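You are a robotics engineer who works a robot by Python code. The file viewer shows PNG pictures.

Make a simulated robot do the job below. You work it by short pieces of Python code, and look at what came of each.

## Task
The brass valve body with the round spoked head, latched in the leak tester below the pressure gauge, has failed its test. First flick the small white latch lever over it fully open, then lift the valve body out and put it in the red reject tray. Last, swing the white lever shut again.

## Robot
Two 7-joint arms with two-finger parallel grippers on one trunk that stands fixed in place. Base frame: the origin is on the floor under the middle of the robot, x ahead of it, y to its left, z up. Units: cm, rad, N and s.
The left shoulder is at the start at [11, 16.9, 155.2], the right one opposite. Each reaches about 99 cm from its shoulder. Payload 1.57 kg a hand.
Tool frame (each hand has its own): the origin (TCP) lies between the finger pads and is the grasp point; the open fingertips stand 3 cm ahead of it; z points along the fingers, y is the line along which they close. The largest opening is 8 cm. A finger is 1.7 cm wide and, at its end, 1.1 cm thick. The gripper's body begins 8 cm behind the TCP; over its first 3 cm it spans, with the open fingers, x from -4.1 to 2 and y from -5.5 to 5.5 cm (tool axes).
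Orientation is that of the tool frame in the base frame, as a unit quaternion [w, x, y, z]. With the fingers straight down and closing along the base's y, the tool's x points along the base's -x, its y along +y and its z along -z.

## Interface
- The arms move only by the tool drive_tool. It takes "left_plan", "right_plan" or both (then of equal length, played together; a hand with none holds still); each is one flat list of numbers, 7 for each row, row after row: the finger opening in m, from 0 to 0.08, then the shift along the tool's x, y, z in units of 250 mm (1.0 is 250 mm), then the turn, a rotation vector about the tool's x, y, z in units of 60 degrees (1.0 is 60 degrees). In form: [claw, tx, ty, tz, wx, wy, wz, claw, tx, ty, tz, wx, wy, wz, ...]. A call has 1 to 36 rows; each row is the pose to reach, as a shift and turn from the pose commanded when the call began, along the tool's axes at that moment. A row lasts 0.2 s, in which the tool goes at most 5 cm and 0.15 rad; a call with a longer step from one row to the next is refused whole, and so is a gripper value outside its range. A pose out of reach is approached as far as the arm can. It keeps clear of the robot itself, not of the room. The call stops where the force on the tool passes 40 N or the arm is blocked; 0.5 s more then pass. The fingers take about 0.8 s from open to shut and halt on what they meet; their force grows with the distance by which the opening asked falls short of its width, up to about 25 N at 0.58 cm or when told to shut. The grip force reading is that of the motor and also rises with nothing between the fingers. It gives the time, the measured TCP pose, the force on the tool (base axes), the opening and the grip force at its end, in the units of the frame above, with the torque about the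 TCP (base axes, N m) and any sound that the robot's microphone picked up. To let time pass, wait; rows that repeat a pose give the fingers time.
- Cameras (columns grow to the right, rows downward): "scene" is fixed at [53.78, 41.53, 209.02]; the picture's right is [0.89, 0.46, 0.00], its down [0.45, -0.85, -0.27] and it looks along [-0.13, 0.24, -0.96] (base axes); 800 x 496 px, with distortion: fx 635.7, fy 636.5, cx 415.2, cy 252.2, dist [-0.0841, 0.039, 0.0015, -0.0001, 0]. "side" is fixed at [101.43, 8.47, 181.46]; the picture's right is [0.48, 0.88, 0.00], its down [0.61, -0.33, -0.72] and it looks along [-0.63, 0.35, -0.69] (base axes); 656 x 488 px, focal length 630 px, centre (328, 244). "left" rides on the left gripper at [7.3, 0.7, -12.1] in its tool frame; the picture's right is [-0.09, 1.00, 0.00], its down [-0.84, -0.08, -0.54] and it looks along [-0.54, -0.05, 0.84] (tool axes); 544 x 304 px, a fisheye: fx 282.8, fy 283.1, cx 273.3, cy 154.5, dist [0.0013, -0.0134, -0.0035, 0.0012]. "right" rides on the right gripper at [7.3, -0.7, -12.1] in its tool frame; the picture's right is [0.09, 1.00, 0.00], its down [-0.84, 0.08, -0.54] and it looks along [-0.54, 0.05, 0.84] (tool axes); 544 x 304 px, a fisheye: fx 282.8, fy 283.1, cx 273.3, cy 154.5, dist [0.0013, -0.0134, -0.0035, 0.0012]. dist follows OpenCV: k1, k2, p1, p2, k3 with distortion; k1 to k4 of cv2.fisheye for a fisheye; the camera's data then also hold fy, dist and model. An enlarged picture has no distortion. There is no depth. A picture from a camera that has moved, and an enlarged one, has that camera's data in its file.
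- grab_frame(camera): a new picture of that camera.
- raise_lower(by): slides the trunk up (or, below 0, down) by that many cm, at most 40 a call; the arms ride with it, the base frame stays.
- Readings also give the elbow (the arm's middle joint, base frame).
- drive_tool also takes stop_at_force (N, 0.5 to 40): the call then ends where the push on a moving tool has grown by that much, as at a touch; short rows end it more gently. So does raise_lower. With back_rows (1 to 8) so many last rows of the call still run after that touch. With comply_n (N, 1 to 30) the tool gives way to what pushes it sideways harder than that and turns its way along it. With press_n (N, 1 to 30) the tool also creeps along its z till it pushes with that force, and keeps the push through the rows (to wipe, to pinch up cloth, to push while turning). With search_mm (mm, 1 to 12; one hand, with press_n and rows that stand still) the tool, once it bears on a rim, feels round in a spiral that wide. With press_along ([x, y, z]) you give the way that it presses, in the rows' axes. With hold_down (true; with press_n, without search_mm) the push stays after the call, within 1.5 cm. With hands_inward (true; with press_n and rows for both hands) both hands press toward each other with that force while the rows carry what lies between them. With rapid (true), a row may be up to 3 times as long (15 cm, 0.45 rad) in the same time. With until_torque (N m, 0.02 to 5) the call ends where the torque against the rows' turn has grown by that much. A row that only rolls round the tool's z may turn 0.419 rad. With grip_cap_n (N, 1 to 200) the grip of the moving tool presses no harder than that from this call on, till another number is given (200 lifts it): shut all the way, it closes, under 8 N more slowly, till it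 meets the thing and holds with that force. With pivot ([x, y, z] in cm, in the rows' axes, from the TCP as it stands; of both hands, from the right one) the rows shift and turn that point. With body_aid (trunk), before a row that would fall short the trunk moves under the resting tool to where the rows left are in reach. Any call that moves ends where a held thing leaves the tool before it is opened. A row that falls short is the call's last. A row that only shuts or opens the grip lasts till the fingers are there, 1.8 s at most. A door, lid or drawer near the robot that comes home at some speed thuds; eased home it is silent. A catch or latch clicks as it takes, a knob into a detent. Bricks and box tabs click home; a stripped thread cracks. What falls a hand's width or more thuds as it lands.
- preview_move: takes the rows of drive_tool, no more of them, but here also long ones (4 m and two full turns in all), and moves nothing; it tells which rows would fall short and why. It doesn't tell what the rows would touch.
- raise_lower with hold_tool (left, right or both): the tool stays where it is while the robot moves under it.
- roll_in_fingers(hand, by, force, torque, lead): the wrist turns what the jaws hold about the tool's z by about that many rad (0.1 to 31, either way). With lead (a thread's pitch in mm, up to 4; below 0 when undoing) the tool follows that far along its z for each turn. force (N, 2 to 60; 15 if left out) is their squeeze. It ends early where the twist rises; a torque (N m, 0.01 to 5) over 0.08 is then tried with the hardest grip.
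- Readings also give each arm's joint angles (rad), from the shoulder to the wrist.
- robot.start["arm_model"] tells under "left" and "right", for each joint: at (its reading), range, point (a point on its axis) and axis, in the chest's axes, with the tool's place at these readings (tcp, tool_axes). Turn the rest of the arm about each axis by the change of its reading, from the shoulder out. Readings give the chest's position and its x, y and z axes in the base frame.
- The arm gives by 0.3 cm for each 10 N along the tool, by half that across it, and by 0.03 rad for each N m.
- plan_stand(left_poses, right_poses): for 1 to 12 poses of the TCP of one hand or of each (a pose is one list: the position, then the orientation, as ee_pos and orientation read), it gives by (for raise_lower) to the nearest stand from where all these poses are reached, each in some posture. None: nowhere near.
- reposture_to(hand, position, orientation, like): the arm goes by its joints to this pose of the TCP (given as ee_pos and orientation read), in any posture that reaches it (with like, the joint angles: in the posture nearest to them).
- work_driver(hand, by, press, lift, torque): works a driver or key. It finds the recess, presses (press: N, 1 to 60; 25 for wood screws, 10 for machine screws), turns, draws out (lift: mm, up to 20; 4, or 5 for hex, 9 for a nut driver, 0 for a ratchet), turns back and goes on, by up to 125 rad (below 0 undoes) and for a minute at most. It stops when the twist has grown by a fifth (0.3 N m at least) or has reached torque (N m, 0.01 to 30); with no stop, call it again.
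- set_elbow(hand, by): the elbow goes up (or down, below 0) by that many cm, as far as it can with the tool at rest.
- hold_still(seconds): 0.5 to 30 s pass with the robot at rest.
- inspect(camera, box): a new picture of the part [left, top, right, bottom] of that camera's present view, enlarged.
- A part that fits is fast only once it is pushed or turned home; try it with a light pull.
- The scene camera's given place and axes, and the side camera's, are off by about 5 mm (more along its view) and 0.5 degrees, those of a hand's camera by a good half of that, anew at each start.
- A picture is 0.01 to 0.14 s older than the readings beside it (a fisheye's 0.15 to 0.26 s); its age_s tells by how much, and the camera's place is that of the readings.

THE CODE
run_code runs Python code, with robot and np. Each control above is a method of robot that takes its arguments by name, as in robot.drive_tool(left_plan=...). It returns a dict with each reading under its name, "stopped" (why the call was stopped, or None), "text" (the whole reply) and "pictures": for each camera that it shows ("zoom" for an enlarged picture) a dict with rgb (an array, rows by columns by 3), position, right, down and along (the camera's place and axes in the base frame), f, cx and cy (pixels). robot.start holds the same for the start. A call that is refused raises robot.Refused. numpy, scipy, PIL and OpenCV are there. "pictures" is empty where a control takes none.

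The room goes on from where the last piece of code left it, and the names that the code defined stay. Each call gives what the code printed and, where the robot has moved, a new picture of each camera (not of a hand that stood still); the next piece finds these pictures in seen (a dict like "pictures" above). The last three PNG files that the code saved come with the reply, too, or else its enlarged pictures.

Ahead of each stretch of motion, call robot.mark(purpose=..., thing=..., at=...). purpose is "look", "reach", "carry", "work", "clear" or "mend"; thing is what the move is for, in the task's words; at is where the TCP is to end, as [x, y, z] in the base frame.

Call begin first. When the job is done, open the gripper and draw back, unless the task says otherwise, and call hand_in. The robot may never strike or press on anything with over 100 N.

Request:
begin()

```text
The code runs in /workdir/runs/start0.
time: 0.0
left_ee_pos: [29.16, 71.41, 126.89]
left_orientation: [0.0, -0.001, 1.0, -0.001]
left_ft_force: [0.1, 0.0, 0.3]
left_moment: [0.01, -0.02, 0.01]
left_width: 8.01
left_grip_force: 0.0
left_joint angles: [1.89, 0.62, -0.408, 0.061, 0.23, -0.667, -0.997]
left_elbow: [18.11, 54.9, 149.61]
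right_ee_pos: [59.29, 2.57, 128.83]
right_orientation: [-0.001, 0.0, 1.0, -0.001]
right_ft_force: [-0.2, -0.7, -0.3]
right_moment: [-0.03, -0.03, -0.01]
right_width: 8.0
right_grip_force: 0.1
right_joint angles: [0.614, 0.653, -0.606, 0.098, 0.412, -0.689, 0.778]
right_elbow: [45.35, -11.27, 150.45]
trunk travel left (down, up): [-86.6, 2.4]
chest position: [0.29, 0.25, 146.68]
chest axes: [[1.0, 0.0004, -0.0023], [-0.0004, 1.0, -0.0016], [0.0023, 0.0016, 1.0]]
at 0 s; pictures: scene, right, left, side
```

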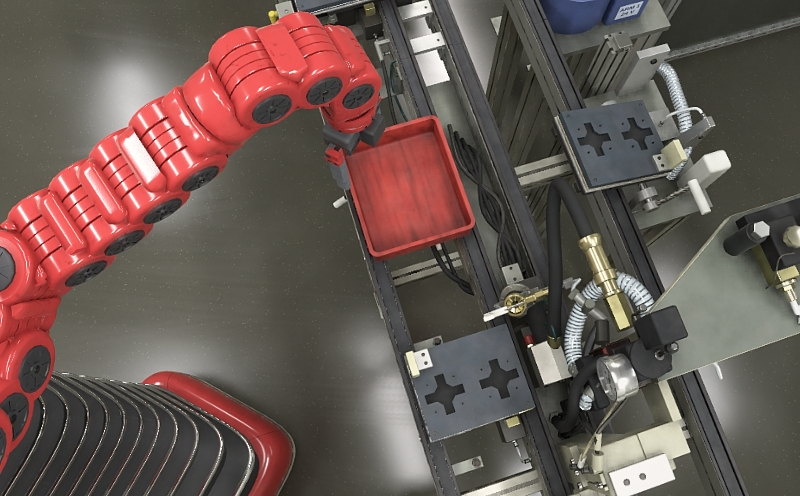

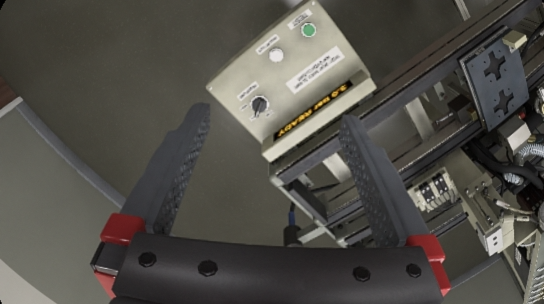

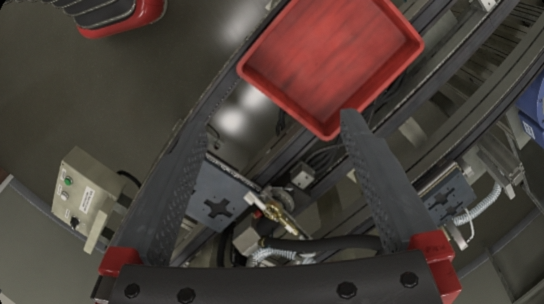

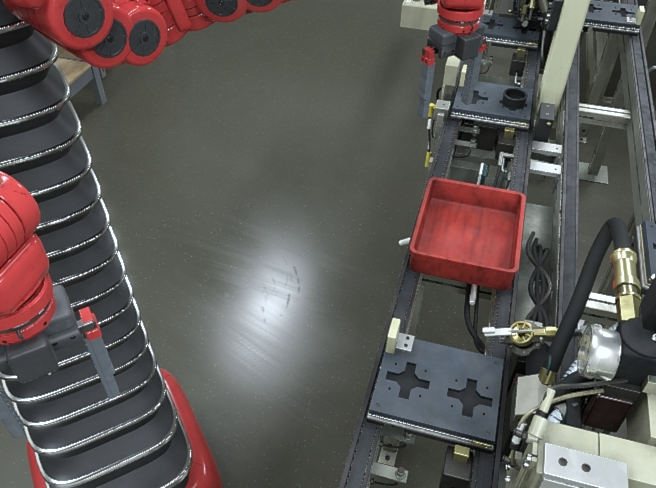

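```python
from PIL import Image
def zoom(cam, box, name):
    r = robot.inspect(camera=cam, box=box)
    p = r['pictures']['zoom']
    Image.fromarray(p['rgb']).save(name+'.png')
    print(name, p['rgb'].shape, {k:v for k,v in p.items() if k!='rgb'})
    return p
z1 = zoom('scene',[465,255,585,345],'z1')
z2 = zoom('side',[465,290,585,380],'z2')
z3 = zoom('left',[220,165,330,245],'z3')
print(robot.start.keys())
print(robot.start['arm_model'])
```

```text
z1 (499, 800, 3) {'position': array([ 53.78,  41.53, 209.02]), 'right': array([0.8867, 0.4624, 0.    ]), 'down': array([ 0.445 , -0.8533, -0.2716]), 'along': array([-0.1256,  0.2409, -0.9624]), 'f': 3506.6, 'cx': -209.1, 'cy': -15.4, 'age_s': 0.022}
z2 (488, 656, 3) {'position': array([101.43,   8.47, 181.46]), 'right': array([0.4806, 0.877 , 0.    ]), 'down': array([ 0.6062, -0.3322, -0.7226]), 'along': array([-0.6337,  0.3472, -0.6913]), 'f': 3416.9, 'cx': -740.2, 'cy': -249.4, 'age_s': 0.049}
z3 (544, 544, 3) {'position': array([ 21.93,  72.1 , 139.11]), 'right': array([ 0.0922,  0.9958, -0.0019]), 'down': array([ 0.8372, -0.0765,  0.5416]), 'along': array([ 0.5391, -0.0515, -0.8407]), 'f': 1332.1, 'cx': 263.1, 'cy': 23.4, 'age_s': 0.161}
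dict_keys(['stopped', 'text', 'time', 'left_ee_pos', 'left_orientation', 'left_ft_force', 'left_moment', 'left_width', 'left_grip_force', 'left_joint angles', 'left_elbow', 'right_ee_pos', 'right_orientation', 'right_ft_force', 'right_moment', 'right_width', 'right_grip_force', 'right_joint angles', 'right_elbow', 'trunk travel left (down, up)', 'chest position', 'chest axes', 'pictures', 'arm_model'])
{'left': {'at': [1.89106, 0.61907, -0.40858, 0.06109, 0.22986, -0.66741, -0.99588], 'range': [[-2.46091, 2.46091], [-0.41888, 0.64577], [-0.62832, 0.62832], [-0.29671, 0.64577], [-2.86234, 2.86234], [-0.68068, 0.68068], [-3.00197, 3.00197]], 'point': [[10.65, 16.68, 8.61], [7.92, 25.04, -6.46], [6.75, 35.81, -3.32], [18.03, 54.75, 3.17], [20.86, 59.14, 5.6], [28.54, 71.0, 2.06], [28.56, 71.01, -3.94]], 'axis': [[-0.0023, -0.0016, 1.0], [2.8475, 0.9444, 0.008], [0.1734, -0.5391, 1.9182], [3.4807, -1.793, -0.8186], [-0.4916, -0.7619, -0.4216], [2.5193, -1.6288, 0.0059], [-0.0036, -0.002, 1.0]], 'slides': [False, False, False, False, False, False, False], 'tcp': [28.62, 71.04, -19.44], 'tool_axes': [[-1.0, -0.0009, -0.0036], [-0.0009, 1.0, 0.002], [0.0036, 0.002, -1.0]]}, 'right': {'at': [0.61366, 0.65223, -0.60633, 0.09861, 0.41225, -0.68923, 0.77894], 'range': [[-2.46091, 2.46091], [-0.41888, 0.64577], [-0.62832, 0.62832], [-0.29671, 0.64577], [-2.86234, 2.86234], [-0.68068, 0.68068], [-3.00197, 3.00197]], 'point': [[10.65, -17.19, 8.55], [18.08, -22.38, -6.03], [27.91, -25.3, -2.07], [45.08, -11.47, 4.1], [48.67, -7.92, 6.87], [58.72, 2.0, 3.98], [58.74, 2.01, -2.02]], 'axis': [[0.0023, 0.0016, -1.0], [-1.7274, -2.4527, -0.0079], [0.6195, -0.4303, -1.8523], [2.0273, -3.1471, 1.4091], [0.6238, 0.6168, 0.48], [2.1082, -2.1343, 0.0025], [0.0034, 0.0022, -1.0]], 'slides': [False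, False, False, False, False, False, False], 'tcp': [58.79, 2.05, -17.52], 'tool_axes': [[-1.0, -0.0004, -0.0034], [-0.0004, 1.0, 0.0022], [0.0034, 0.0022, -1.0]]}}
at 0 s; pictures: z1.png, z2.png, z3.png
```

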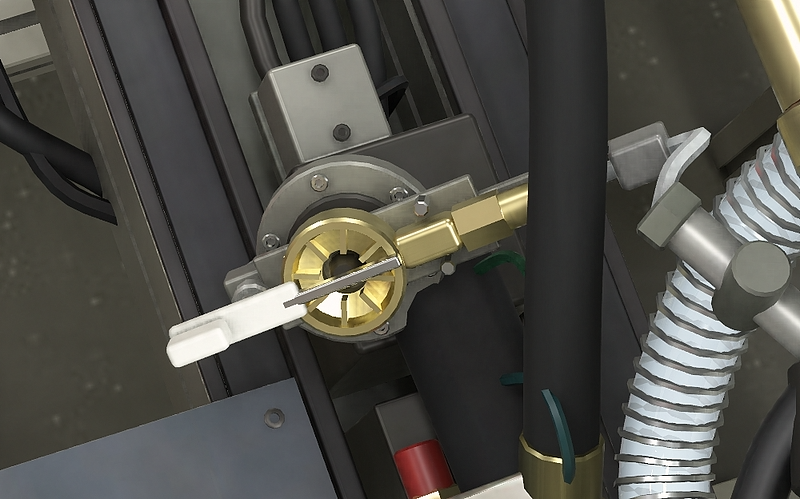

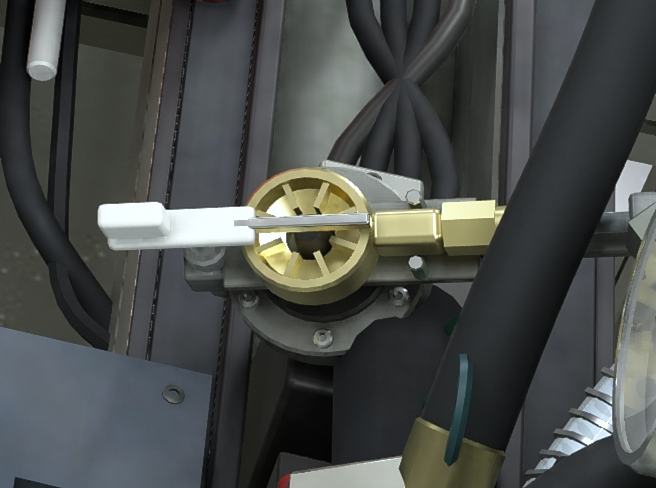

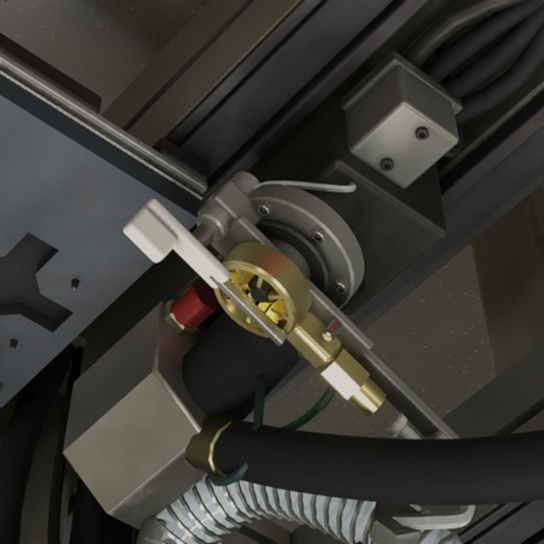

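```python
z4 = zoom('scene',[478,275,558,330],'z4')
z5 = zoom('side',[478,305,558,365],'z5')
z6 = zoom('left',[238,182,300,236],'z6')
```

```text
z4 (499, 800, 3) {'position': array([ 53.78,  41.53, 209.02]), 'right': array([0.8867, 0.4624, 0.    ]), 'down': array([ 0.445 , -0.8533, -0.2716]), 'along': array([-0.1256,  0.2409, -0.9624]), 'f': 5750.7, 'cx': -533.4, 'cy': -206.5, 'age_s': 0.022}
z5 (488, 656, 3) {'position': array([101.43,   8.47, 181.46]), 'right': array([0.4806, 0.877 , 0.    ]), 'down': array([ 0.6062, -0.3322, -0.7226]), 'along': array([-0.6337,  0.3472, -0.6913]), 'f': 5125.3, 'cx': -1217.3, 'cy': -496.1, 'age_s': 0.049}
z6 (544, 544, 3) {'position': array([ 21.93,  72.1 , 139.11]), 'right': array([ 0.0922,  0.9958, -0.0019]), 'down': array([ 0.8372, -0.0765,  0.5416]), 'along': array([ 0.5391, -0.0515, -0.8407]), 'f': 2029.4, 'cx': 304.0, 'cy': -129.3, 'age_s': 0.161}
at 0 s; pictures: z4.png, z5.png, z6.png
```

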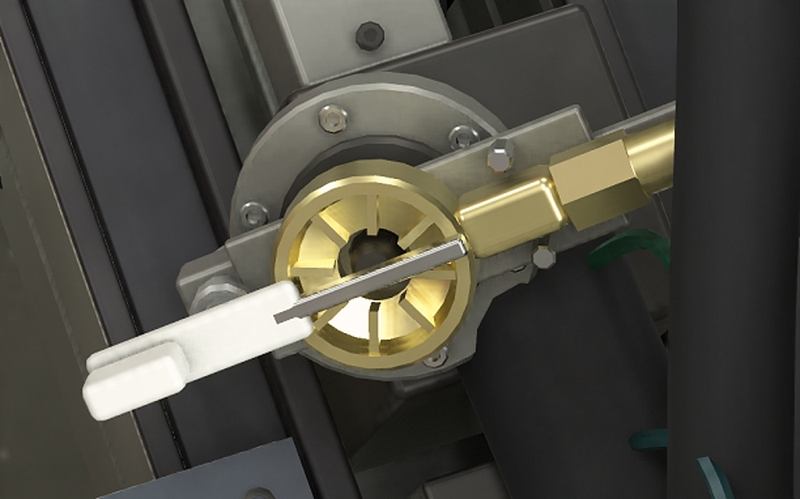

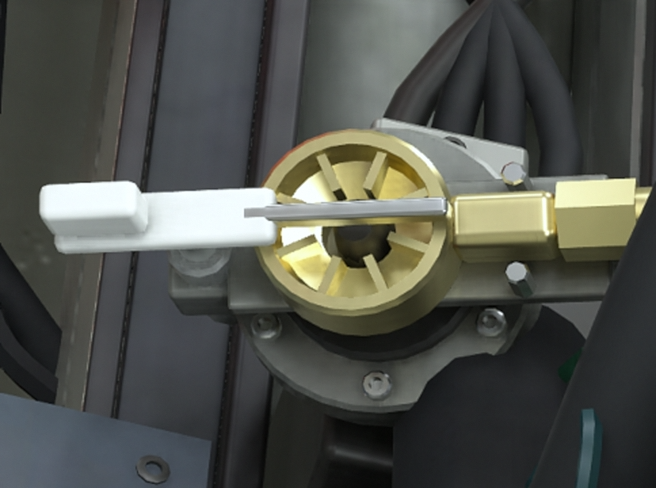

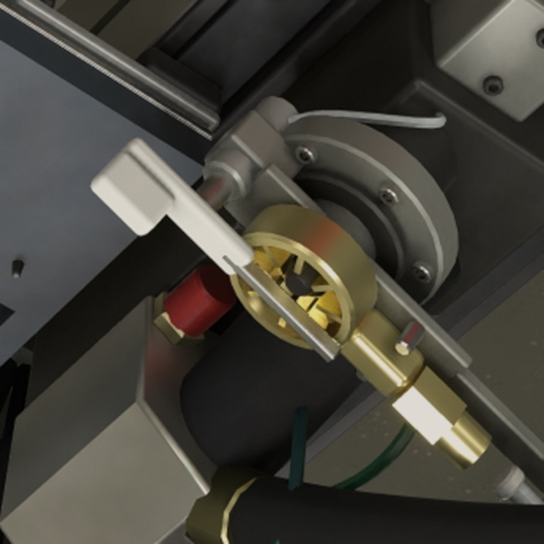

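```python
import cv2
from scipy.spatial.transform import Rotation as Rot
def ray(p,u,v):
    if 'dist' in p and p.get('dist') is not None:
        K=np.array([[p['f'],0,p['cx']],[0,p.get('fy',p['f']),p['cy']],[0,0,1.]])
        pt=np.array([[[u,v]]],float)
        if 'fish' in str(p.get('model','')):
            x,y=cv2.fisheye.undistortPoints(pt,K,np.array(p['dist'],float))[0,0]
        else:
            x,y=cv2.undistortPoints(pt,K,np.array(p['dist'],float))[0,0]
    else:
        x=(u-p['cx'])/p['f']; y=(v-p['cy'])/p['f']
    d=np.array(p['right'])*x+np.array(p['down'])*y+np.array(p['along'])
    return np.array(p['position'],float), d/np.linalg.norm(d)
def tri(*obs):
    A=np.zeros((3,3)); b=np.zeros(3); rs=[]
    for p,u,v in obs:
        o,d=ray(p,u,v); M=np.eye(3)-np.outer(d,d); A+=M; b+=M@o; rs.append((o,M))
    X=np.linalg.solve(A,b)
    return X.round(2), [round(float(np.linalg.norm(M@(X-o))),2) for o,M in rs]
def onz(p,u,v,z):
    o,d=ray(p,u,v); return (o+d*(z-o[2])/d[2]).round(2)
def proj(p,X):
    X=np.atleast_2d(np.array(X,float))-p['position']
    c=np.stack([X@p['right'],X@p['down'],X@p['along']],1)
    K=np.array([[p['f'],0,p['cx']],[0,p.get('fy',p['f']),p['cy']],[0,0,1.]])
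    if p.get('dist') is not None:
        if 'fish' in str(p.get('model','')):
            return cv2.fisheye.projectPoints(c[None],np.zeros(3),np.zeros(3),K,np.array(p['dist'],float))[0][0]
        return cv2.projectPoints(c,np.zeros(3),np.zeros(3),K,np.array(p['dist'],float))[0][:,0]
    return c[:,:2]/c[:,2:]*p['f']+[p['cx'],p['cy']]
S=robot.start['pictures']
print({k:(v if k!='rgb' else 0) for k,v in S['left'].items()})
print('blade tip', tri((z4,464,246),(z5,444,204),(z6,331,355)))
print('blade root', tri((z4,275,319),(z5,245,211),(z6,227,262)))
print('tab top', tri((z4,134,384),(z5,88,198),(z6,122,202)))
print('pin far top', tri((z4,500,159),(z5,514,173),(z6,403,348)))
print('pin near top', tri((z4,544,257),(z5,517,272)))
print('head centre', tri((z4,374,274),(z5,350,222),(z6,288,291)))
print('post base', tri((z4,221,300),(z5,199,255),(z6,226,178)))
print('hex top', tri((z4,597,185),(z5,597,205),(z6,425,410)))
print('bolt', tri((z4,333,118),(z6,389,194)))
print('bolt2', tri((z4,254,213),(z6,306,155)))
print('bolt3', tri((z4,464,138),(z6,422,272)))
print('bolt4', tri((z4,436,356),(z5,491,322)))
print('tray', tri((S['scene'],436,118),(S['side'],525,193),(S['left'],422,42)))
print('tray', tri((S['scene'],474,227),(S['side'],516,274),(S['left'],326,139)))
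print('tray', tri((S['scene'],373,257),(S['side'],410,251),(S['left'],238,68)))
```

```text
{'position': array([ 21.93,  72.1 , 139.11]), 'right': array([ 0.0922,  0.9958, -0.0019]), 'down': array([ 0.8372, -0.0765,  0.5416]), 'along': array([ 0.5391, -0.0515, -0.8407]), 'f': 282.8, 'cx': 273.3, 'cy': 154.5, 'fy': 283.1, 'dist': array([ 0.0013, -0.0134, -0.0035,  0.0012]), 'model': 'fisheye', 'age_s': 0.161, 'rgb': 0}
blade tip (array([ 61.  ,  68.98, 100.98]), [0.51, 0.65, 0.43])
blade root (array([58.55, 66.37, 99.7 ]), [0.54, 0.72, 0.55])
tab top (array([56.62, 63.95, 99.38]), [0.56, 0.68, 0.44])
pin far top (array([ 60.96,  70.87, 100.87]), [0.54, 0.67, 0.47])
pin near top (array([62.16, 70.34, 98.56]), [0.29, 0.29])
head centre (array([59.8 , 67.97, 99.73]), [0.56, 0.68, 0.45])
post base (array([57.65, 66.52, 97.36]), [0.79, 0.82, 0.55])
hex top (array([ 62.72,  71.23, 101.47]), [0.41, 0.62, 0.48])
bolt (array([57.49, 70.94, 99.44]), [0.0, 0.0])
bolt2 (array([56.97, 68.82, 98.28]), [0.01, 0.01])
bolt3 (array([59.9 , 71.64, 99.88]), [0.0, 0.0])
bolt4 (array([61.9 , 68.62, 97.77]), [0.79, 0.79])
tray (array([29.93, 95.7 , 96.38]), [0.23, 0.12, 0.12])
tray (array([46.83, 78.97, 95.91]), [0.42, 0.46, 0.35])
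tray (array([32.65, 65.12, 95.96]), [0.31, 0.71, 0.54])
at 0 s; pictures: none, as the robot has not moved
```

```python
pts={'blade tip':((z4,464,246),(z5,444,204),(z6,331,355)),
'blade root':((z4,275,319),(z5,245,211),(z6,227,262)),
'tab top':((z4,134,384),(z5,88,198),(z6,122,202)),
'pin far':((z4,500,159),(z5,514,173),(z6,403,348)),
'head':((z4,374,274),(z5,350,222),(z6,288,291)),
'post':((z4,221,300),(z5,199,255),(z6,226,178)),
'hex':((z4,597,185),(z5,597,205),(z6,425,410))}
for k,(a,b,c) in pts.items():
    print(k, tri(a,b),tri(a,c),tri(b,c))
X=np.array([59.8,67.97,99.73])
for c in ['scene','side','left']: print(c,proj(S[c],X))
for c in [z1,z2,z3,z4,z5,z6]: print(proj(c,X))
print(tri((S['scene'],516,301),(S['side'],521,333)),tri((S['scene'],516,301),(S['left'],273,210)))
for n,(z,u,v,c) in {'a':(z4,374,274,'scene'),'a1':(z1,343,278,'scene'),'b':(z5,350,222,'side'),'c':(z6,288,291,'left'),'c1':(z3,256,297,'left')}.items():
    o,d=ray(z,u,v); print(n,proj(S[c],o+d*100))
```

```text
blade tip (array([60.61, 69.55, 99.52]), [0.31, 0.31]) (array([ 60.66,  69.16, 101.89]), [0.02, 0.02]) (array([ 61.26,  68.71, 100.93]), [0.45, 0.45])
blade root (array([58.05, 66.9 , 98.06]), [0.31, 0.31]) (array([ 58.17,  66.61, 100.78]), [0.09, 0.09]) (array([58.88, 66.1 , 99.64]), [0.55, 0.55])
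tab top (array([56.14, 64.48, 97.84]), [0.36, 0.36]) (array([ 56.3 ,  64.22, 100.39]), [0.01, 0.01]) (array([56.91, 63.64, 99.31]), [0.46, 0.46])
pin far (array([60.54, 71.52, 99.26]), [0.29, 0.29]) (array([ 60.56,  71.02, 101.9 ]), [0.01, 0.01]) (array([ 61.27,  70.6 , 100.82]), [0.48, 0.48])
head (array([59.36, 68.57, 98.15]), [0.33, 0.33]) (array([ 59.43,  68.16, 100.74]), [0.03, 0.03]) (array([60.09, 67.67, 99.67]), [0.46, 0.46])
post (array([57.  , 67.37, 95.13]), [0.37, 0.37]) (array([57.1 , 66.77, 98.86]), [0.05, 0.05]) (array([58.08, 66.11, 97.27]), [0.51, 0.51])
hex (array([ 62.38,  71.71, 100.14]), [0.25, 0.25]) (array([ 62.39,  71.38, 102.31]), [0.07, 0.07]) (array([ 62.97,  71.03, 101.43]), [0.49, 0.49])
scene [[515.72175757 308.39560852]]
side [[523.83033303 329.5535134 ]]
left [[270.4624119  210.10618632]]
[[346.7892822  294.79309316]]
[[321.57826871 214.46512206]]
[[249.55920559 288.46808226]]
[[378.23876551 302.20570376]]
[[375.35186591 199.69089528]]
[[283.37115219 274.52040847]]
(array([59.08, 69.43, 97.12]), [0.53, 0.53]) (array([ 59.16,  68.75, 100.56]), [0.24, 0.24])
a [[515.28001476 305.23952537]]
a1 [[515.06293362 305.31333282]]
b [[520.69321028 332.3229671 ]]
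c [[271.10542442 212.30383903]]
c1 [[271.8173956  211.83854293]]
at 0 s; pictures: none, as the robot has not moved
```

```python
z7 = zoom('scene',[440,170,720,420],'z7')
z8 = zoom('side',[440,200,656,440],'z8')
z9 = zoom('left',[190,150,400,280],'z9')
```

```text
z7 (499, 800, 3) {'position': array([ 53.78,  41.53, 209.02]), 'right': array([0.8867, 0.4624, 0.    ]), 'down': array([ 0.445 , -0.8533, -0.2716]), 'along': array([-0.1256,  0.2409, -0.9624]), 'f': 1244.5, 'cx': 70.5, 'cy': 164.3, 'age_s': 0.022}
z8 (488, 656, 3) {'position': array([101.43,   8.47, 181.46]), 'right': array([0.4806, 0.877 , 0.    ]), 'down': array([ 0.6062, -0.3322, -0.7226]), 'along': array([-0.6337,  0.3472, -0.6913]), 'f': 1281.3, 'cx': -10.9, 'cy': 89.5, 'age_s': 0.049}
z9 (544, 544, 3) {'position': array([ 21.93,  72.1 , 139.11]), 'right': array([ 0.0922,  0.9958, -0.0019]), 'down': array([ 0.8372, -0.0765,  0.5416]), 'along': array([ 0.5391, -0.0515, -0.8407]), 'f': 642.9, 'cx': 209.6, 'cy': 112.0, 'age_s': 0.161}
at 0 s; pictures: z7.png, z8.png, z9.png
```

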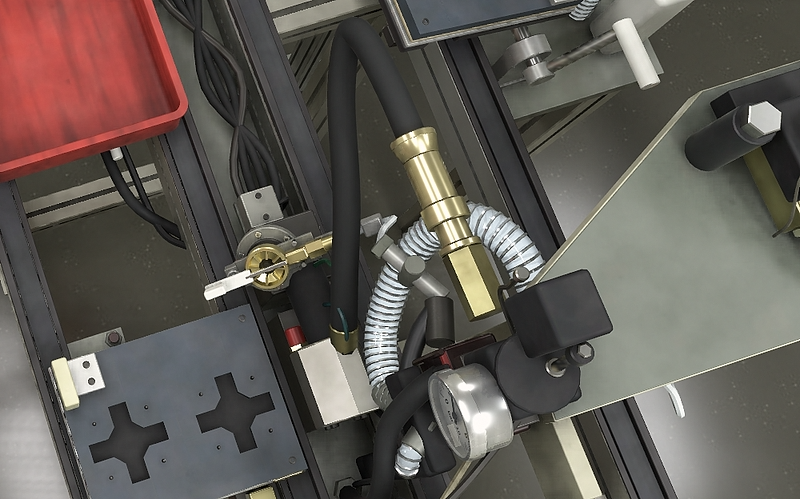

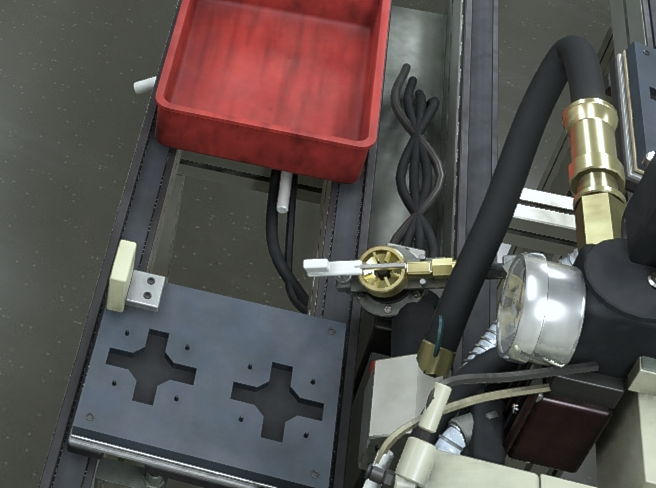

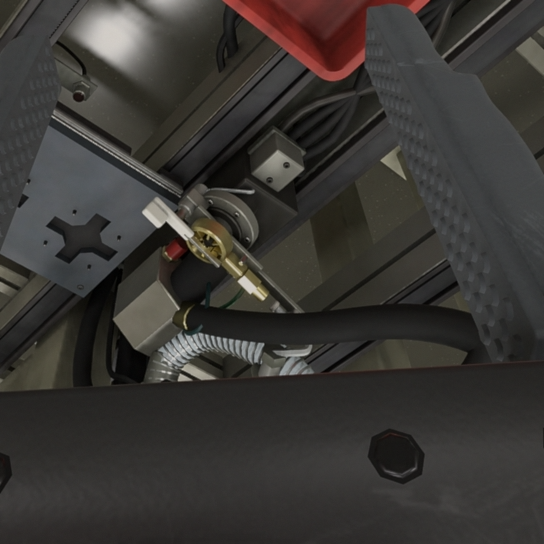

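```python
pa = zoom('scene',[400,320,545,445],'pa')
pb = zoom('side',[365,315,510,450],'pb')
pc = zoom('left',[185,160,265,240],'pc')
```

```text
pa (499, 800, 3) {'position': array([ 53.78,  41.53, 209.02]), 'right': array([0.8867, 0.4624, 0.    ]), 'down': array([ 0.445 , -0.8533, -0.2716]), 'along': array([-0.1256,  0.2409, -0.9624]), 'f': 2506.8, 'cx': 171.5, 'cy': -267.3, 'age_s': 0.022}
pb (488, 656, 3) {'position': array([101.43,   8.47, 181.46]), 'right': array([0.4806, 0.877 , 0.    ]), 'down': array([ 0.6062, -0.3322, -0.7226]), 'along': array([-0.6337,  0.3472, -0.6913]), 'f': 2277.9, 'cx': -67.8, 'cy': -256.7, 'age_s': 0.049}
pc (544, 544, 3) {'position': array([ 21.93,  72.1 , 139.11]), 'right': array([ 0.0922,  0.9958, -0.0019]), 'down': array([ 0.8372, -0.0765,  0.5416]), 'along': array([ 0.5391, -0.0515, -0.8407]), 'f': 1787.0, 'cx': 596.3, 'cy': -34.0, 'age_s': 0.161}
at 0 s; pictures: pa.png, pb.png, pc.png
```

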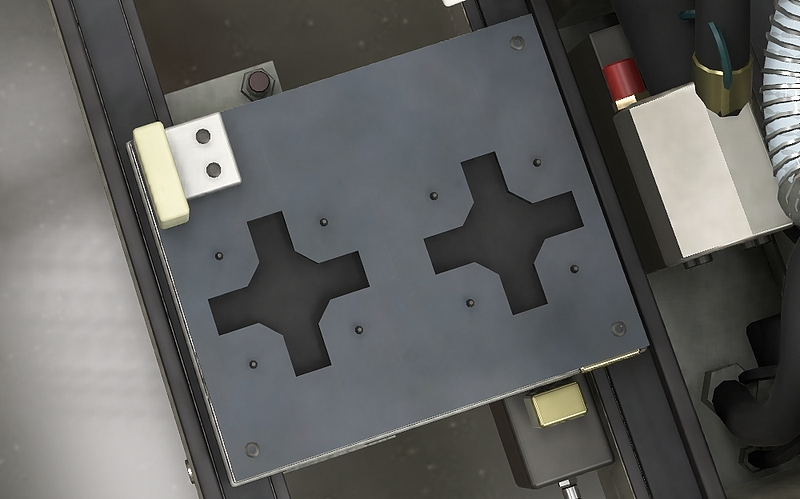

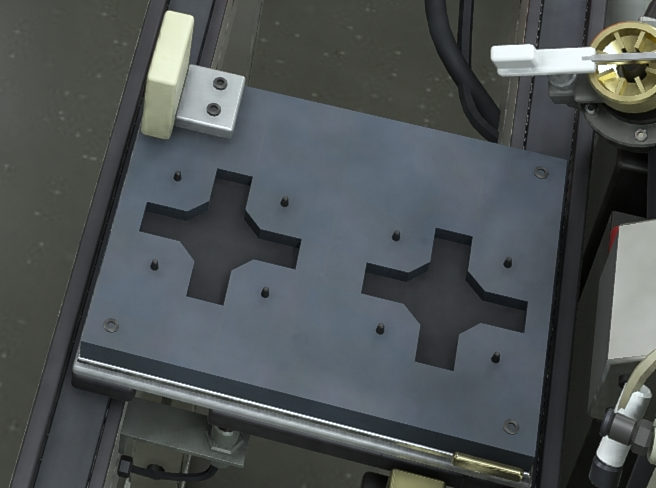

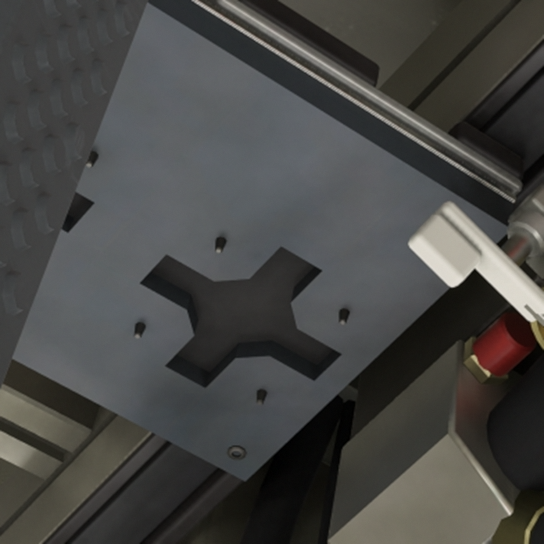

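```python
pd = zoom('right',[455,25,544,135],'pd')
pe = zoom('right',[490,80,544,150],'pe')
```

```text
pd (544, 544, 3) {'position': array([ 52.09,   1.96, 141.04]), 'right': array([-0.0919,  0.9958, -0.0012]), 'down': array([0.8379, 0.0779, 0.5402]), 'along': array([ 0.5379,  0.0486, -0.8415]), 'f': 574.0, 'cx': -431.8, 'cy': 528.1, 'age_s': 0.208}
pe (544, 544, 3) {'position': array([ 52.09,   1.96, 141.04]), 'right': array([-0.0919,  0.9958, -0.0012]), 'down': array([0.8379, 0.0779, 0.5402]), 'along': array([ 0.5379,  0.0486, -0.8415]), 'f': 974.1, 'cx': -944.3, 'cy': 486.1, 'age_s': 0.208}
at 0 s; pictures: pd.png, pe.png
```

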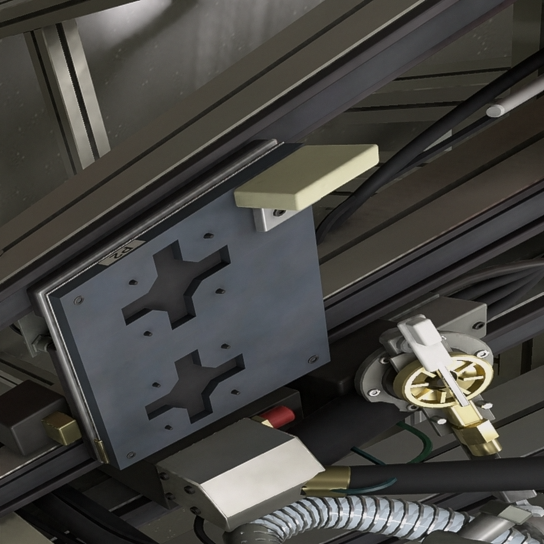

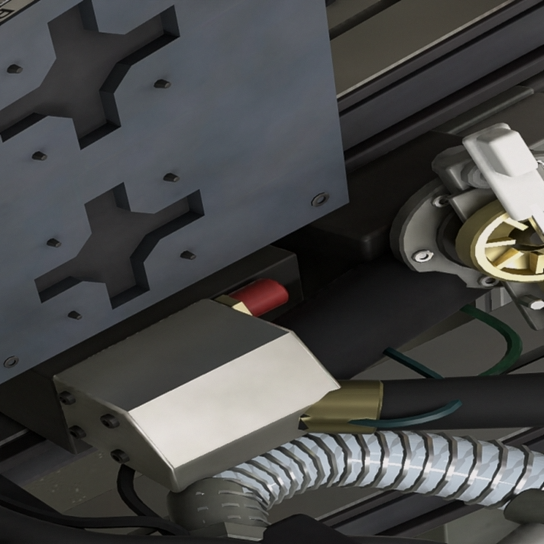

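```python
print(proj(S['right'],[59.8,68,100]))
pf = zoom('right',[522,98,544,130],'pf')
```

```text
[[549.69657827 109.59829523]]
pf (544, 544, 3) {'position': array([ 52.09,   1.96, 141.04]), 'right': array([-0.0919,  0.9958, -0.0012]), 'down': array([0.8379, 0.0779, 0.5402]), 'along': array([ 0.5379,  0.0486, -0.8415]), 'f': 2029.4, 'cx': -2496.9, 'cy': 711.3, 'age_s': 0.208}
at 0 s; pictures: pf.png
```

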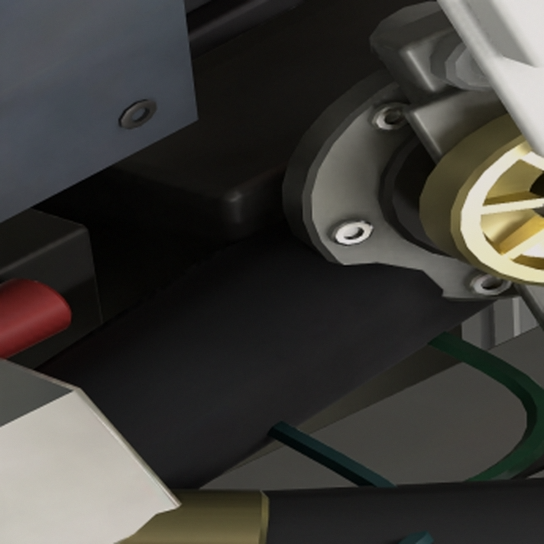

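```python
from scipy.optimize import least_squares
for p in [z1,z4,z7,pa,S['scene']]: p['cam']='scene'
for p in [z2,z5,z8,pb,S['side']]: p['cam']='side'
for p in [z3,z6,z9,pc,S['left']]: p['cam']='left'
for p in [pd,pe,pf,S['right']]: p['cam']='right'
C={'A':[(pa,517,42),(pb,541,173),(pe,320,199)],
'B':[(pa,618,328),(pb,511,427),(pc,236,452),(pe,11,362)],
'C':[(pa,252,449),(pb,111,326),(pd,79,300)],
'tl':[(pa,460,162),(pc,281,247),(pb,436,228),(pe,198,190)],
'tr':[(pa,494,152),(pc,322,270),(pb,472,236),(pe,204,215)],
'rt':[(pa,574,191),(pc,341,353),(pb,527,302),(pe,149,289)],
'rb':[(pa,584,225),(pc,313,380),(pb,524,333),(pe,113,309)],
'lt':[(pa,424,239),(pc,166,255),(pb,367,263),(pe,124,182)],
'lb':[(pa,434,274),(pc,139,282),(pb,361,293),(pe,85,205)],
'bl':[(pa,513,315),(pc,166,365),(pb,415,361),(pe,34,279)],
'br':[(pa,548,304),(pc,206,387),(pb,453,370),(pe,42,303)],
'w1':[(pa,203,136),(pb,220,83)],'w2':[(pa,213,170),(pb,213,109)],
'tip':[(z4,464,246),(z5,444,204),(z6,331,355),(pd,466,404)],
'root':[(z4,275,319),(z5,245,211),(z6,227,262)],
'pinfar':[(z4,500,159),(z5,514,173),(z6,403,348),(pd,489,405)],
'pinnear':[(z4,544,257),(z5,517,272),(pe,537,305)],
'b1':[(z4,333,118),(z6,389,194),(pd,481,354)],
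'b2':[(z4,254,213),(z6,306,155)],
'b3':[(z4,464,138),(z6,422,272)],
'b4':[(z4,436,356),(z5,376,385),(pf,351,233)],
'b5':[(z5,491,322),(pf,490,284)],
'b6':[(z5,265,325),(pf,390,117)],
's1':[(z1,320,73),(z3,422,133)],'s2':[(z1,342,132),(z3,387,164)],
}
cams=['scene','side','left','right']
sig={'scene':(0.5,0.0087),'side':(0.5,0.0087),'left':(0.27,0.005),'right':(0.27,0.005)}
def corr(p,par):
    i=cams.index(p['cam']); t=par[6*i:6*i+3]; w=par[6*i+3:6*i+6]
    B=np.stack([p['right'],p['down'],p['along']],1)
    B2=B@Rot.from_rotvec(w).as_matrix()
    q=dict(p); q['position']=p['position']+B@t; q['right'],q['down'],q['along']=B2.T
    return q
flat=['A','B','C','tl','tr','rt','rb','lt','lb','bl','br']
def bundle(C):
    names=list(C)
    X0=np.array([tri(*C[n])[0] for n in names])
    def res(x):
        par=x[:24]; X=x[24:].reshape(-1,3); r=[]
        cache={}
        for n,Xi in zip(names,X):
            for p,u,v in C[n]:
                if id(p) not in cache: cache[id(p)]=corr(p,par)
                r+=list((proj(cache[id(p)],Xi)[0]-[u,v])/1.5)
        for i,c in enumerate(cams):
            r+=list(par[6*i:6*i+3]/sig[c][0]/np.array([1,1,1.5]))+list(par[6*i+3:6*i+6]/sig[c][1])
        zs=np.array([X[names.index(n)][2] for n in flat[3:]]); r+=list((zs-zs.mean())/0.03)
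        zs=np.array([X[names.index(n)][2] for n in flat[:3]]); r+=list((zs-zs.mean())/0.03)
        return np.array(r)
    s=least_squares(res,np.r_[np.zeros(24),X0.ravel()],loss='soft_l1',x_scale='jac')
    return s.x[:24],dict(zip(names,s.x[24:].reshape(-1,3))),s
par,P,s=bundle(C)
print(par.reshape(4,6).round(3), s.cost)
def T(*obs): return tri(*[(corr(p,par),u,v) for p,u,v in obs])
for n in C: print(n,T(*C[n]))
for k,o in pts.items(): print(k,T(*o))
B=np.array([P[k] for k in ['b1','b2','b3','b4','b5','b6']]); print(B.mean(0), np.linalg.svd(B-B.mean(0)))
```

```text
[[ 0.182  0.025 -0.493 -0.005  0.002  0.002]
 [ 0.299 -0.068  0.503 -0.     0.006 -0.002]
 [-0.087 -0.125  0.118  0.003  0.001 -0.   ]
 [-0.021  0.069 -0.114 -0.     0.     0.005]] 13.59728198590331
A (array([60.43, 64.13, 94.12]), [0.01, 0.03, 0.02])
B (array([69.95, 54.55, 94.16]), [0.03, 0.02, 0.02, 0.01])
C (array([57.74, 42.37, 94.11]), [0.01, 0.02, 0.01])
tl (array([60.5 , 57.96, 94.13]), [0.04, 0.01, 0.01, 0.03])
tr (array([61.64, 59.11, 94.13]), [0.02, 0.01, 0.01, 0.01])
rt (array([65.53, 59.13, 94.09]), [0.11, 0.03, 0.04, 0.06])
rb (array([66.66, 57.96, 94.14]), [0.04, 0.04, 0.02, 0.02])
lt (array([60.5 , 54.1 , 94.14]), [0.01, 0.01, 0.02, 0.02])
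lb (array([61.63, 52.92, 94.15]), [0.05, 0.03, 0.02, 0.06])
bl (array([65.5 , 52.94, 94.1 ]), [0.02, 0.02, 0.01, 0.02])
br (array([66.67, 54.1 , 94.14]), [0.04, 0.02, 0.03, 0.01])
w1 (array([49.55, 53.52, 95.04]), [0.01, 0.01])
w2 (array([50.65, 52.37, 95.03]), [0.0, 0.0])
tip (array([ 61.37,  69.1 , 100.83]), [0.06, 0.02, 0.04, 0.03])
root (array([58.91, 66.48, 99.54]), [0.06, 0.04, 0.09])
pinfar (array([ 61.33,  70.99, 100.73]), [0.01, 0.05, 0.01, 0.05])
pinnear (array([ 62.95,  69.82, 100.04]), [0.01, 0.01, 0.01])
b1 (array([58.23, 70.92, 98.22]), [0.01, 0.02, 0.03])
b2 (array([57.69, 68.75, 97.01]), [0.01, 0.01])
b3 (array([60.67, 71.62, 98.65]), [0.0, 0.0])
b4 (array([62.13, 67.91, 96.57]), [0.03, 0.01, 0.02])
b5 (array([62.64, 70.1 , 97.87]), [0.0, 0.0])
b6 (array([59.65, 67.23, 96.11]), [0.01, 0.01])
s1 (array([56.8 , 75.55, 93.77]), [0.0, 0.0])
s2 (array([58.33, 74.01, 93.8 ]), [0.01, 0.01])
blade tip (array([ 61.38,  69.1 , 100.82]), [0.05, 0.03, 0.04])
blade root (array([58.91, 66.48, 99.54]), [0.06, 0.04, 0.09])
tab top (array([56.98, 64.06, 99.23]), [0.05, 0.0, 0.05])
pin far (array([ 61.35,  70.99, 100.71]), [0.02, 0.01, 0.01])
head (array([60.17, 68.08, 99.57]), [0.04, 0.0, 0.04])
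post (array([58.01, 66.64, 97.21]), [0.24, 0.16, 0.13])
hex (array([ 63.11,  71.35, 101.31]), [0.12, 0.06, 0.08])
[60.1719472  69.4152117  97.40521203] SVDResult(U=array([[-0.5308454 , -0.21197504, -0.19603443,  0.64053175,  0.26154821,
         0.39516055],
       [-0.45878993,  0.34924937,  0.62708704, -0.0038133 ,  0.37834995,
        -0.36212607],
       [-0.08321459, -0.57136406, -0.33402462, -0.12117618,  0.37218375,
        -0.63390976],
       [ 0.53536828,  0.21700201,  0.01806746,  0.72263316,  0.06945208,
        -0.37274953],
       [ 0.45545964, -0.35835076,  0.41669376, -0.09082693,  0.57050538,
         0.39595662],
       [ 0.08202199,  0.57543847, -0.53178922, -0.21112235,  0.56535222,
         0.12307479]]), S=array([4.52248652, 4.46395223, 0.05568542]), Vh=array([[ 0.94235241, -0.30010859, -0.14800938],
       [-0.33392075, -0.8147626 , -0.47398191],
       [-0.02165353, -0.49608139,  0.86800598]]))
at 0 s; pictures: none, as the robot has not moved
```

```python
n=np.array([-0.02165,-0.49608,0.868]); n/=np.linalg.norm(n)
a=P['tip']-T(*pts['tab top'])[0]; a-=n*(a@n); a/=np.linalg.norm(a); b=np.cross(n,a)
O=B.mean(0); F=np.stack([a,b,n],1)
def toF(X): return ((np.array(X)-O)@F).round(2)
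def fromF(x): return O+np.array(x,float)@F.T
print(F)
for k in ['tip','root','pinfar','pinnear','b1','b2','b3','b4','b5','b6']: print(k,toF(P[k]))
for k,o in pts.items(): print(k,toF(T(*o)[0]))
def big(p,box,name,sc=4):
    im=Image.fromarray(p['rgb']).crop(box); im=im.resize((im.width*sc,im.height*sc),Image.BICUBIC); im.save(name+'.png')
big(z4,(70,240,330,440),'c1',3); big(z5,(25,150,285,330),'c2',3); big(z6,(75,100,335,330),'c3',3)
```

```text
[[ 0.64613178 -0.76291873 -0.02165013]
 [ 0.65558507  0.56930652 -0.49608295]
 [ 0.39079654  0.30634146  0.86800517]]
tip [ 1.91 -0.05  3.13]
root [-1.93 -0.06  3.34]
pinfar [3.09 1.02 2.07]
pinnear [ 3.08 -1.09  2.02]
b1 [ 0.03  2.58 -0.01]
b2 [-2.19  1.39  0.03]
b3 [ 2.25  1.26 -0.02]
b4 [-0.05 -2.61  0.  ]
b5 [ 2.23 -1.36  0.02]
b6 [-2.27 -1.26 -0.03]
blade tip [ 1.91 -0.06  3.09]
blade root [-1.91 -0.05  3.34]
tab top [-4.86 -0.05  4.31]
pin far [3.09 1.01 2.06]
head [-0.03 -0.1   2.54]
post [-3.29  0.01  1.25]
hex [4.69 0.06 2.37]
at 0 s; pictures: c1.png, c2.png, c3.png
```

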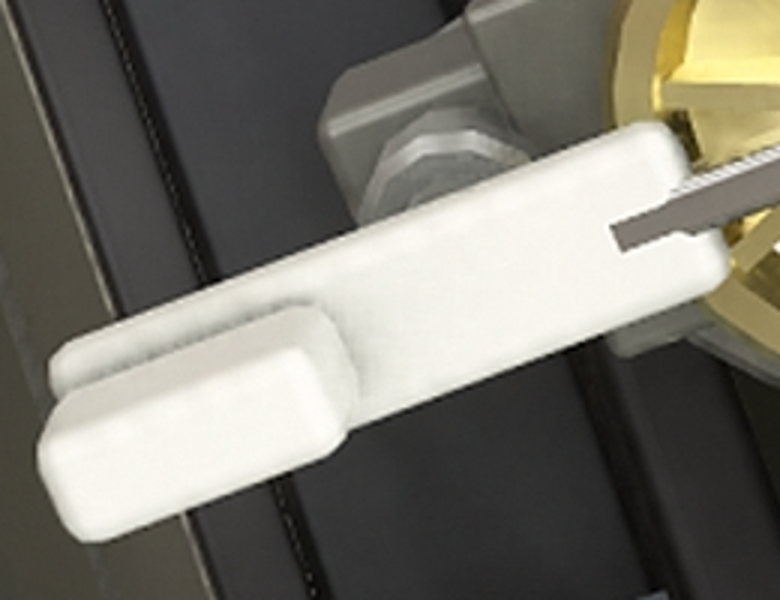

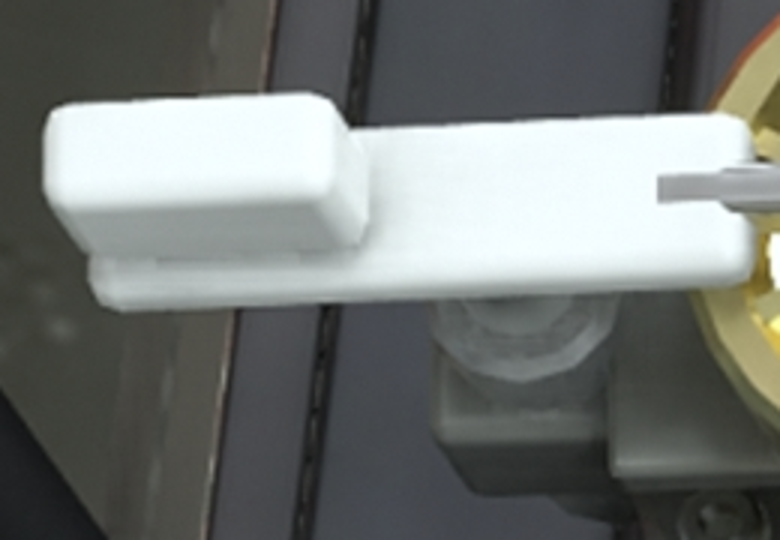

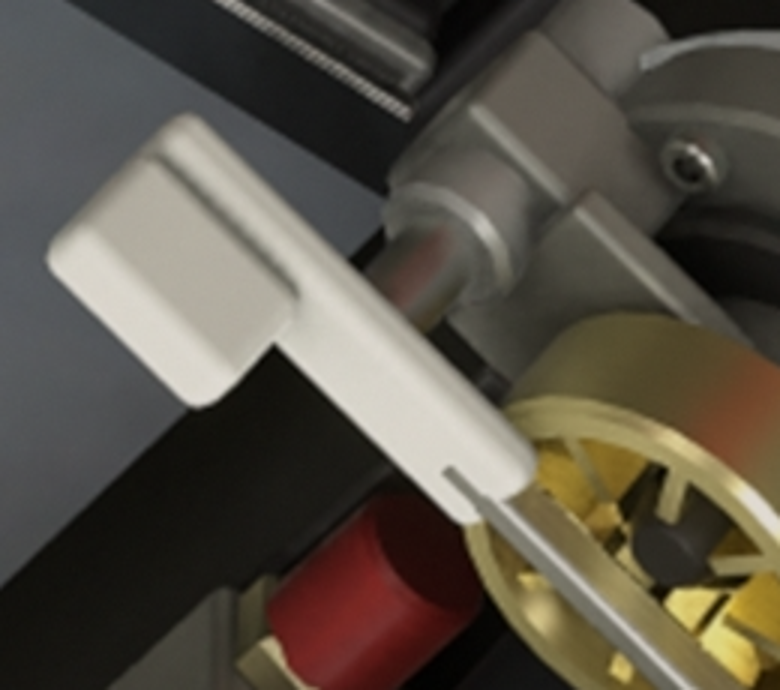

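```python
def onF(p,u,v,h,raw=False):
    o,d=ray(p if raw else corr(p,par),u,v); o=(o-O)@F; d=d@F
    return (o+d*(h-o[2])/d[2]).round(2)
def circ(c,r,h,N=40): 
    t=np.linspace(0,2*np.pi,N); return np.stack([c[0]+r*np.cos(t),c[1]+r*np.sin(t),h+0*t],1)
def box(x0,x1,y0,y1,z0,z1_):
    L=[np.array([[x0,y0,z],[x1,y0,z],[x1,y1,z],[x0,y1,z],[x0,y0,z]]) for z in (z0,z1_)]
    L+=[np.array([[x,y,z0],[x,y,z1_]]) for x in (x0,x1) for y in (y0,y1)]
    return L
def overlay(p,lines,name,sc=2,crop=None,raw=False):
    q=p if raw else corr(p,par)
    im=cv2.resize(p['rgb'],None,fx=sc,fy=sc,interpolation=cv2.INTER_CUBIC)
    for L,col in lines:
        uv=(proj(q,fromF(L))+0.5)*sc-0.5
        cv2.polylines(im,[(uv*16).astype(np.int32)],False,col,1,cv2.LINE_AA,4)
    if crop: im=im[crop[1]*sc:crop[3]*sc,crop[0]*sc:crop[2]*sc]
    Image.fromarray(im).save(name+'.png')
print('collar top',toF(T((z4,221,308),(z5,200,246),(z6,224,181))[0]),T((z4,221,308),(z5,200,246),(z6,224,181))[1])
for u,v in [(83,389),(170,354),(186,385),(98,422)]: print('tab z4',onF(z4,u,v,4.3))
for u,v in [(40,184),(134,181),(135,216),(40,219)]: print('tab z5',onF(z5,u,v,4.3))
for u,v in [(86,357),(293,279),(314,333)]: print('bar z4',onF(z4,u,v,3.2))
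for u,v in [(55,253),(275,188),(277,244)]: print('bar z5',onF(z5,u,v,3.2))
def model(ang=0,piv=(-2.95,-0.03),valve=True):
    L=[]
    c,s_=np.cos(ang),np.sin(ang); R=np.array([[c,-s_,0],[s_,c,0],[0,0,1]]); pv=np.array([*piv,0])
    for l in box(-5.8,-3.9,-0.4,0.3,3.3,4.4)+box(-5.8,-1.35,-0.6,0.5,2.95,3.3)+box(-1.9,1.95,-0.2,0.1,2.7,3.2):
        L.append(((l-pv)@R.T+pv,(255,0,255)))
    L+=[(circ(piv,0.62,1.6),(0,255,255)),(circ(piv,0.35,2.95),(0,255,255)),(circ(piv,0.35,1.6),(0,255,255))]
    if valve:
        L+=[(circ((0,-0.05),1.95,2.54),(0,255,0)),(circ((0,-0.05),1.95,1.2),(0,255,0))]
        L+=[(l,(0,255,0)) for l in box(2,7,-0.6,0.6,1.2,2.3)]
    return L
overlay(z4,model(),'o1',2,(50,80,750,450)); overlay(z5,model(),'o2',2,(20,100,656,400)); overlay(z6,model(),'o3',2,(60,80,544,520))
```

```text
collar top [-3.27  0.03  1.47] [0.11, 0.07, 0.07]
tab z4 [-5.78  0.23  4.3 ]
tab z4 [-3.92  0.26  4.3 ]
tab z4 [-3.88 -0.42  4.3 ]
tab z4 [-5.78 -0.49  4.3 ]
tab z5 [-5.84  0.31  4.3 ]
tab z5 [-3.93  0.28  4.3 ]
tab z5 [-3.91 -0.48  4.3 ]
tab z5 [-5.83 -0.45  4.3 ]
bar z4 [-5.74  0.56  3.2 ]
bar z4 [-1.34  0.53  3.2 ]
bar z4 [-1.4 -0.6  3.2]
bar z5 [-5.8  -0.76  3.2 ]
bar z5 [-1.37  0.44  3.2 ]
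bar z5 [-1.33 -0.76  3.2 ]
at 0 s; pictures: o1.png, o2.png, o3.png
```

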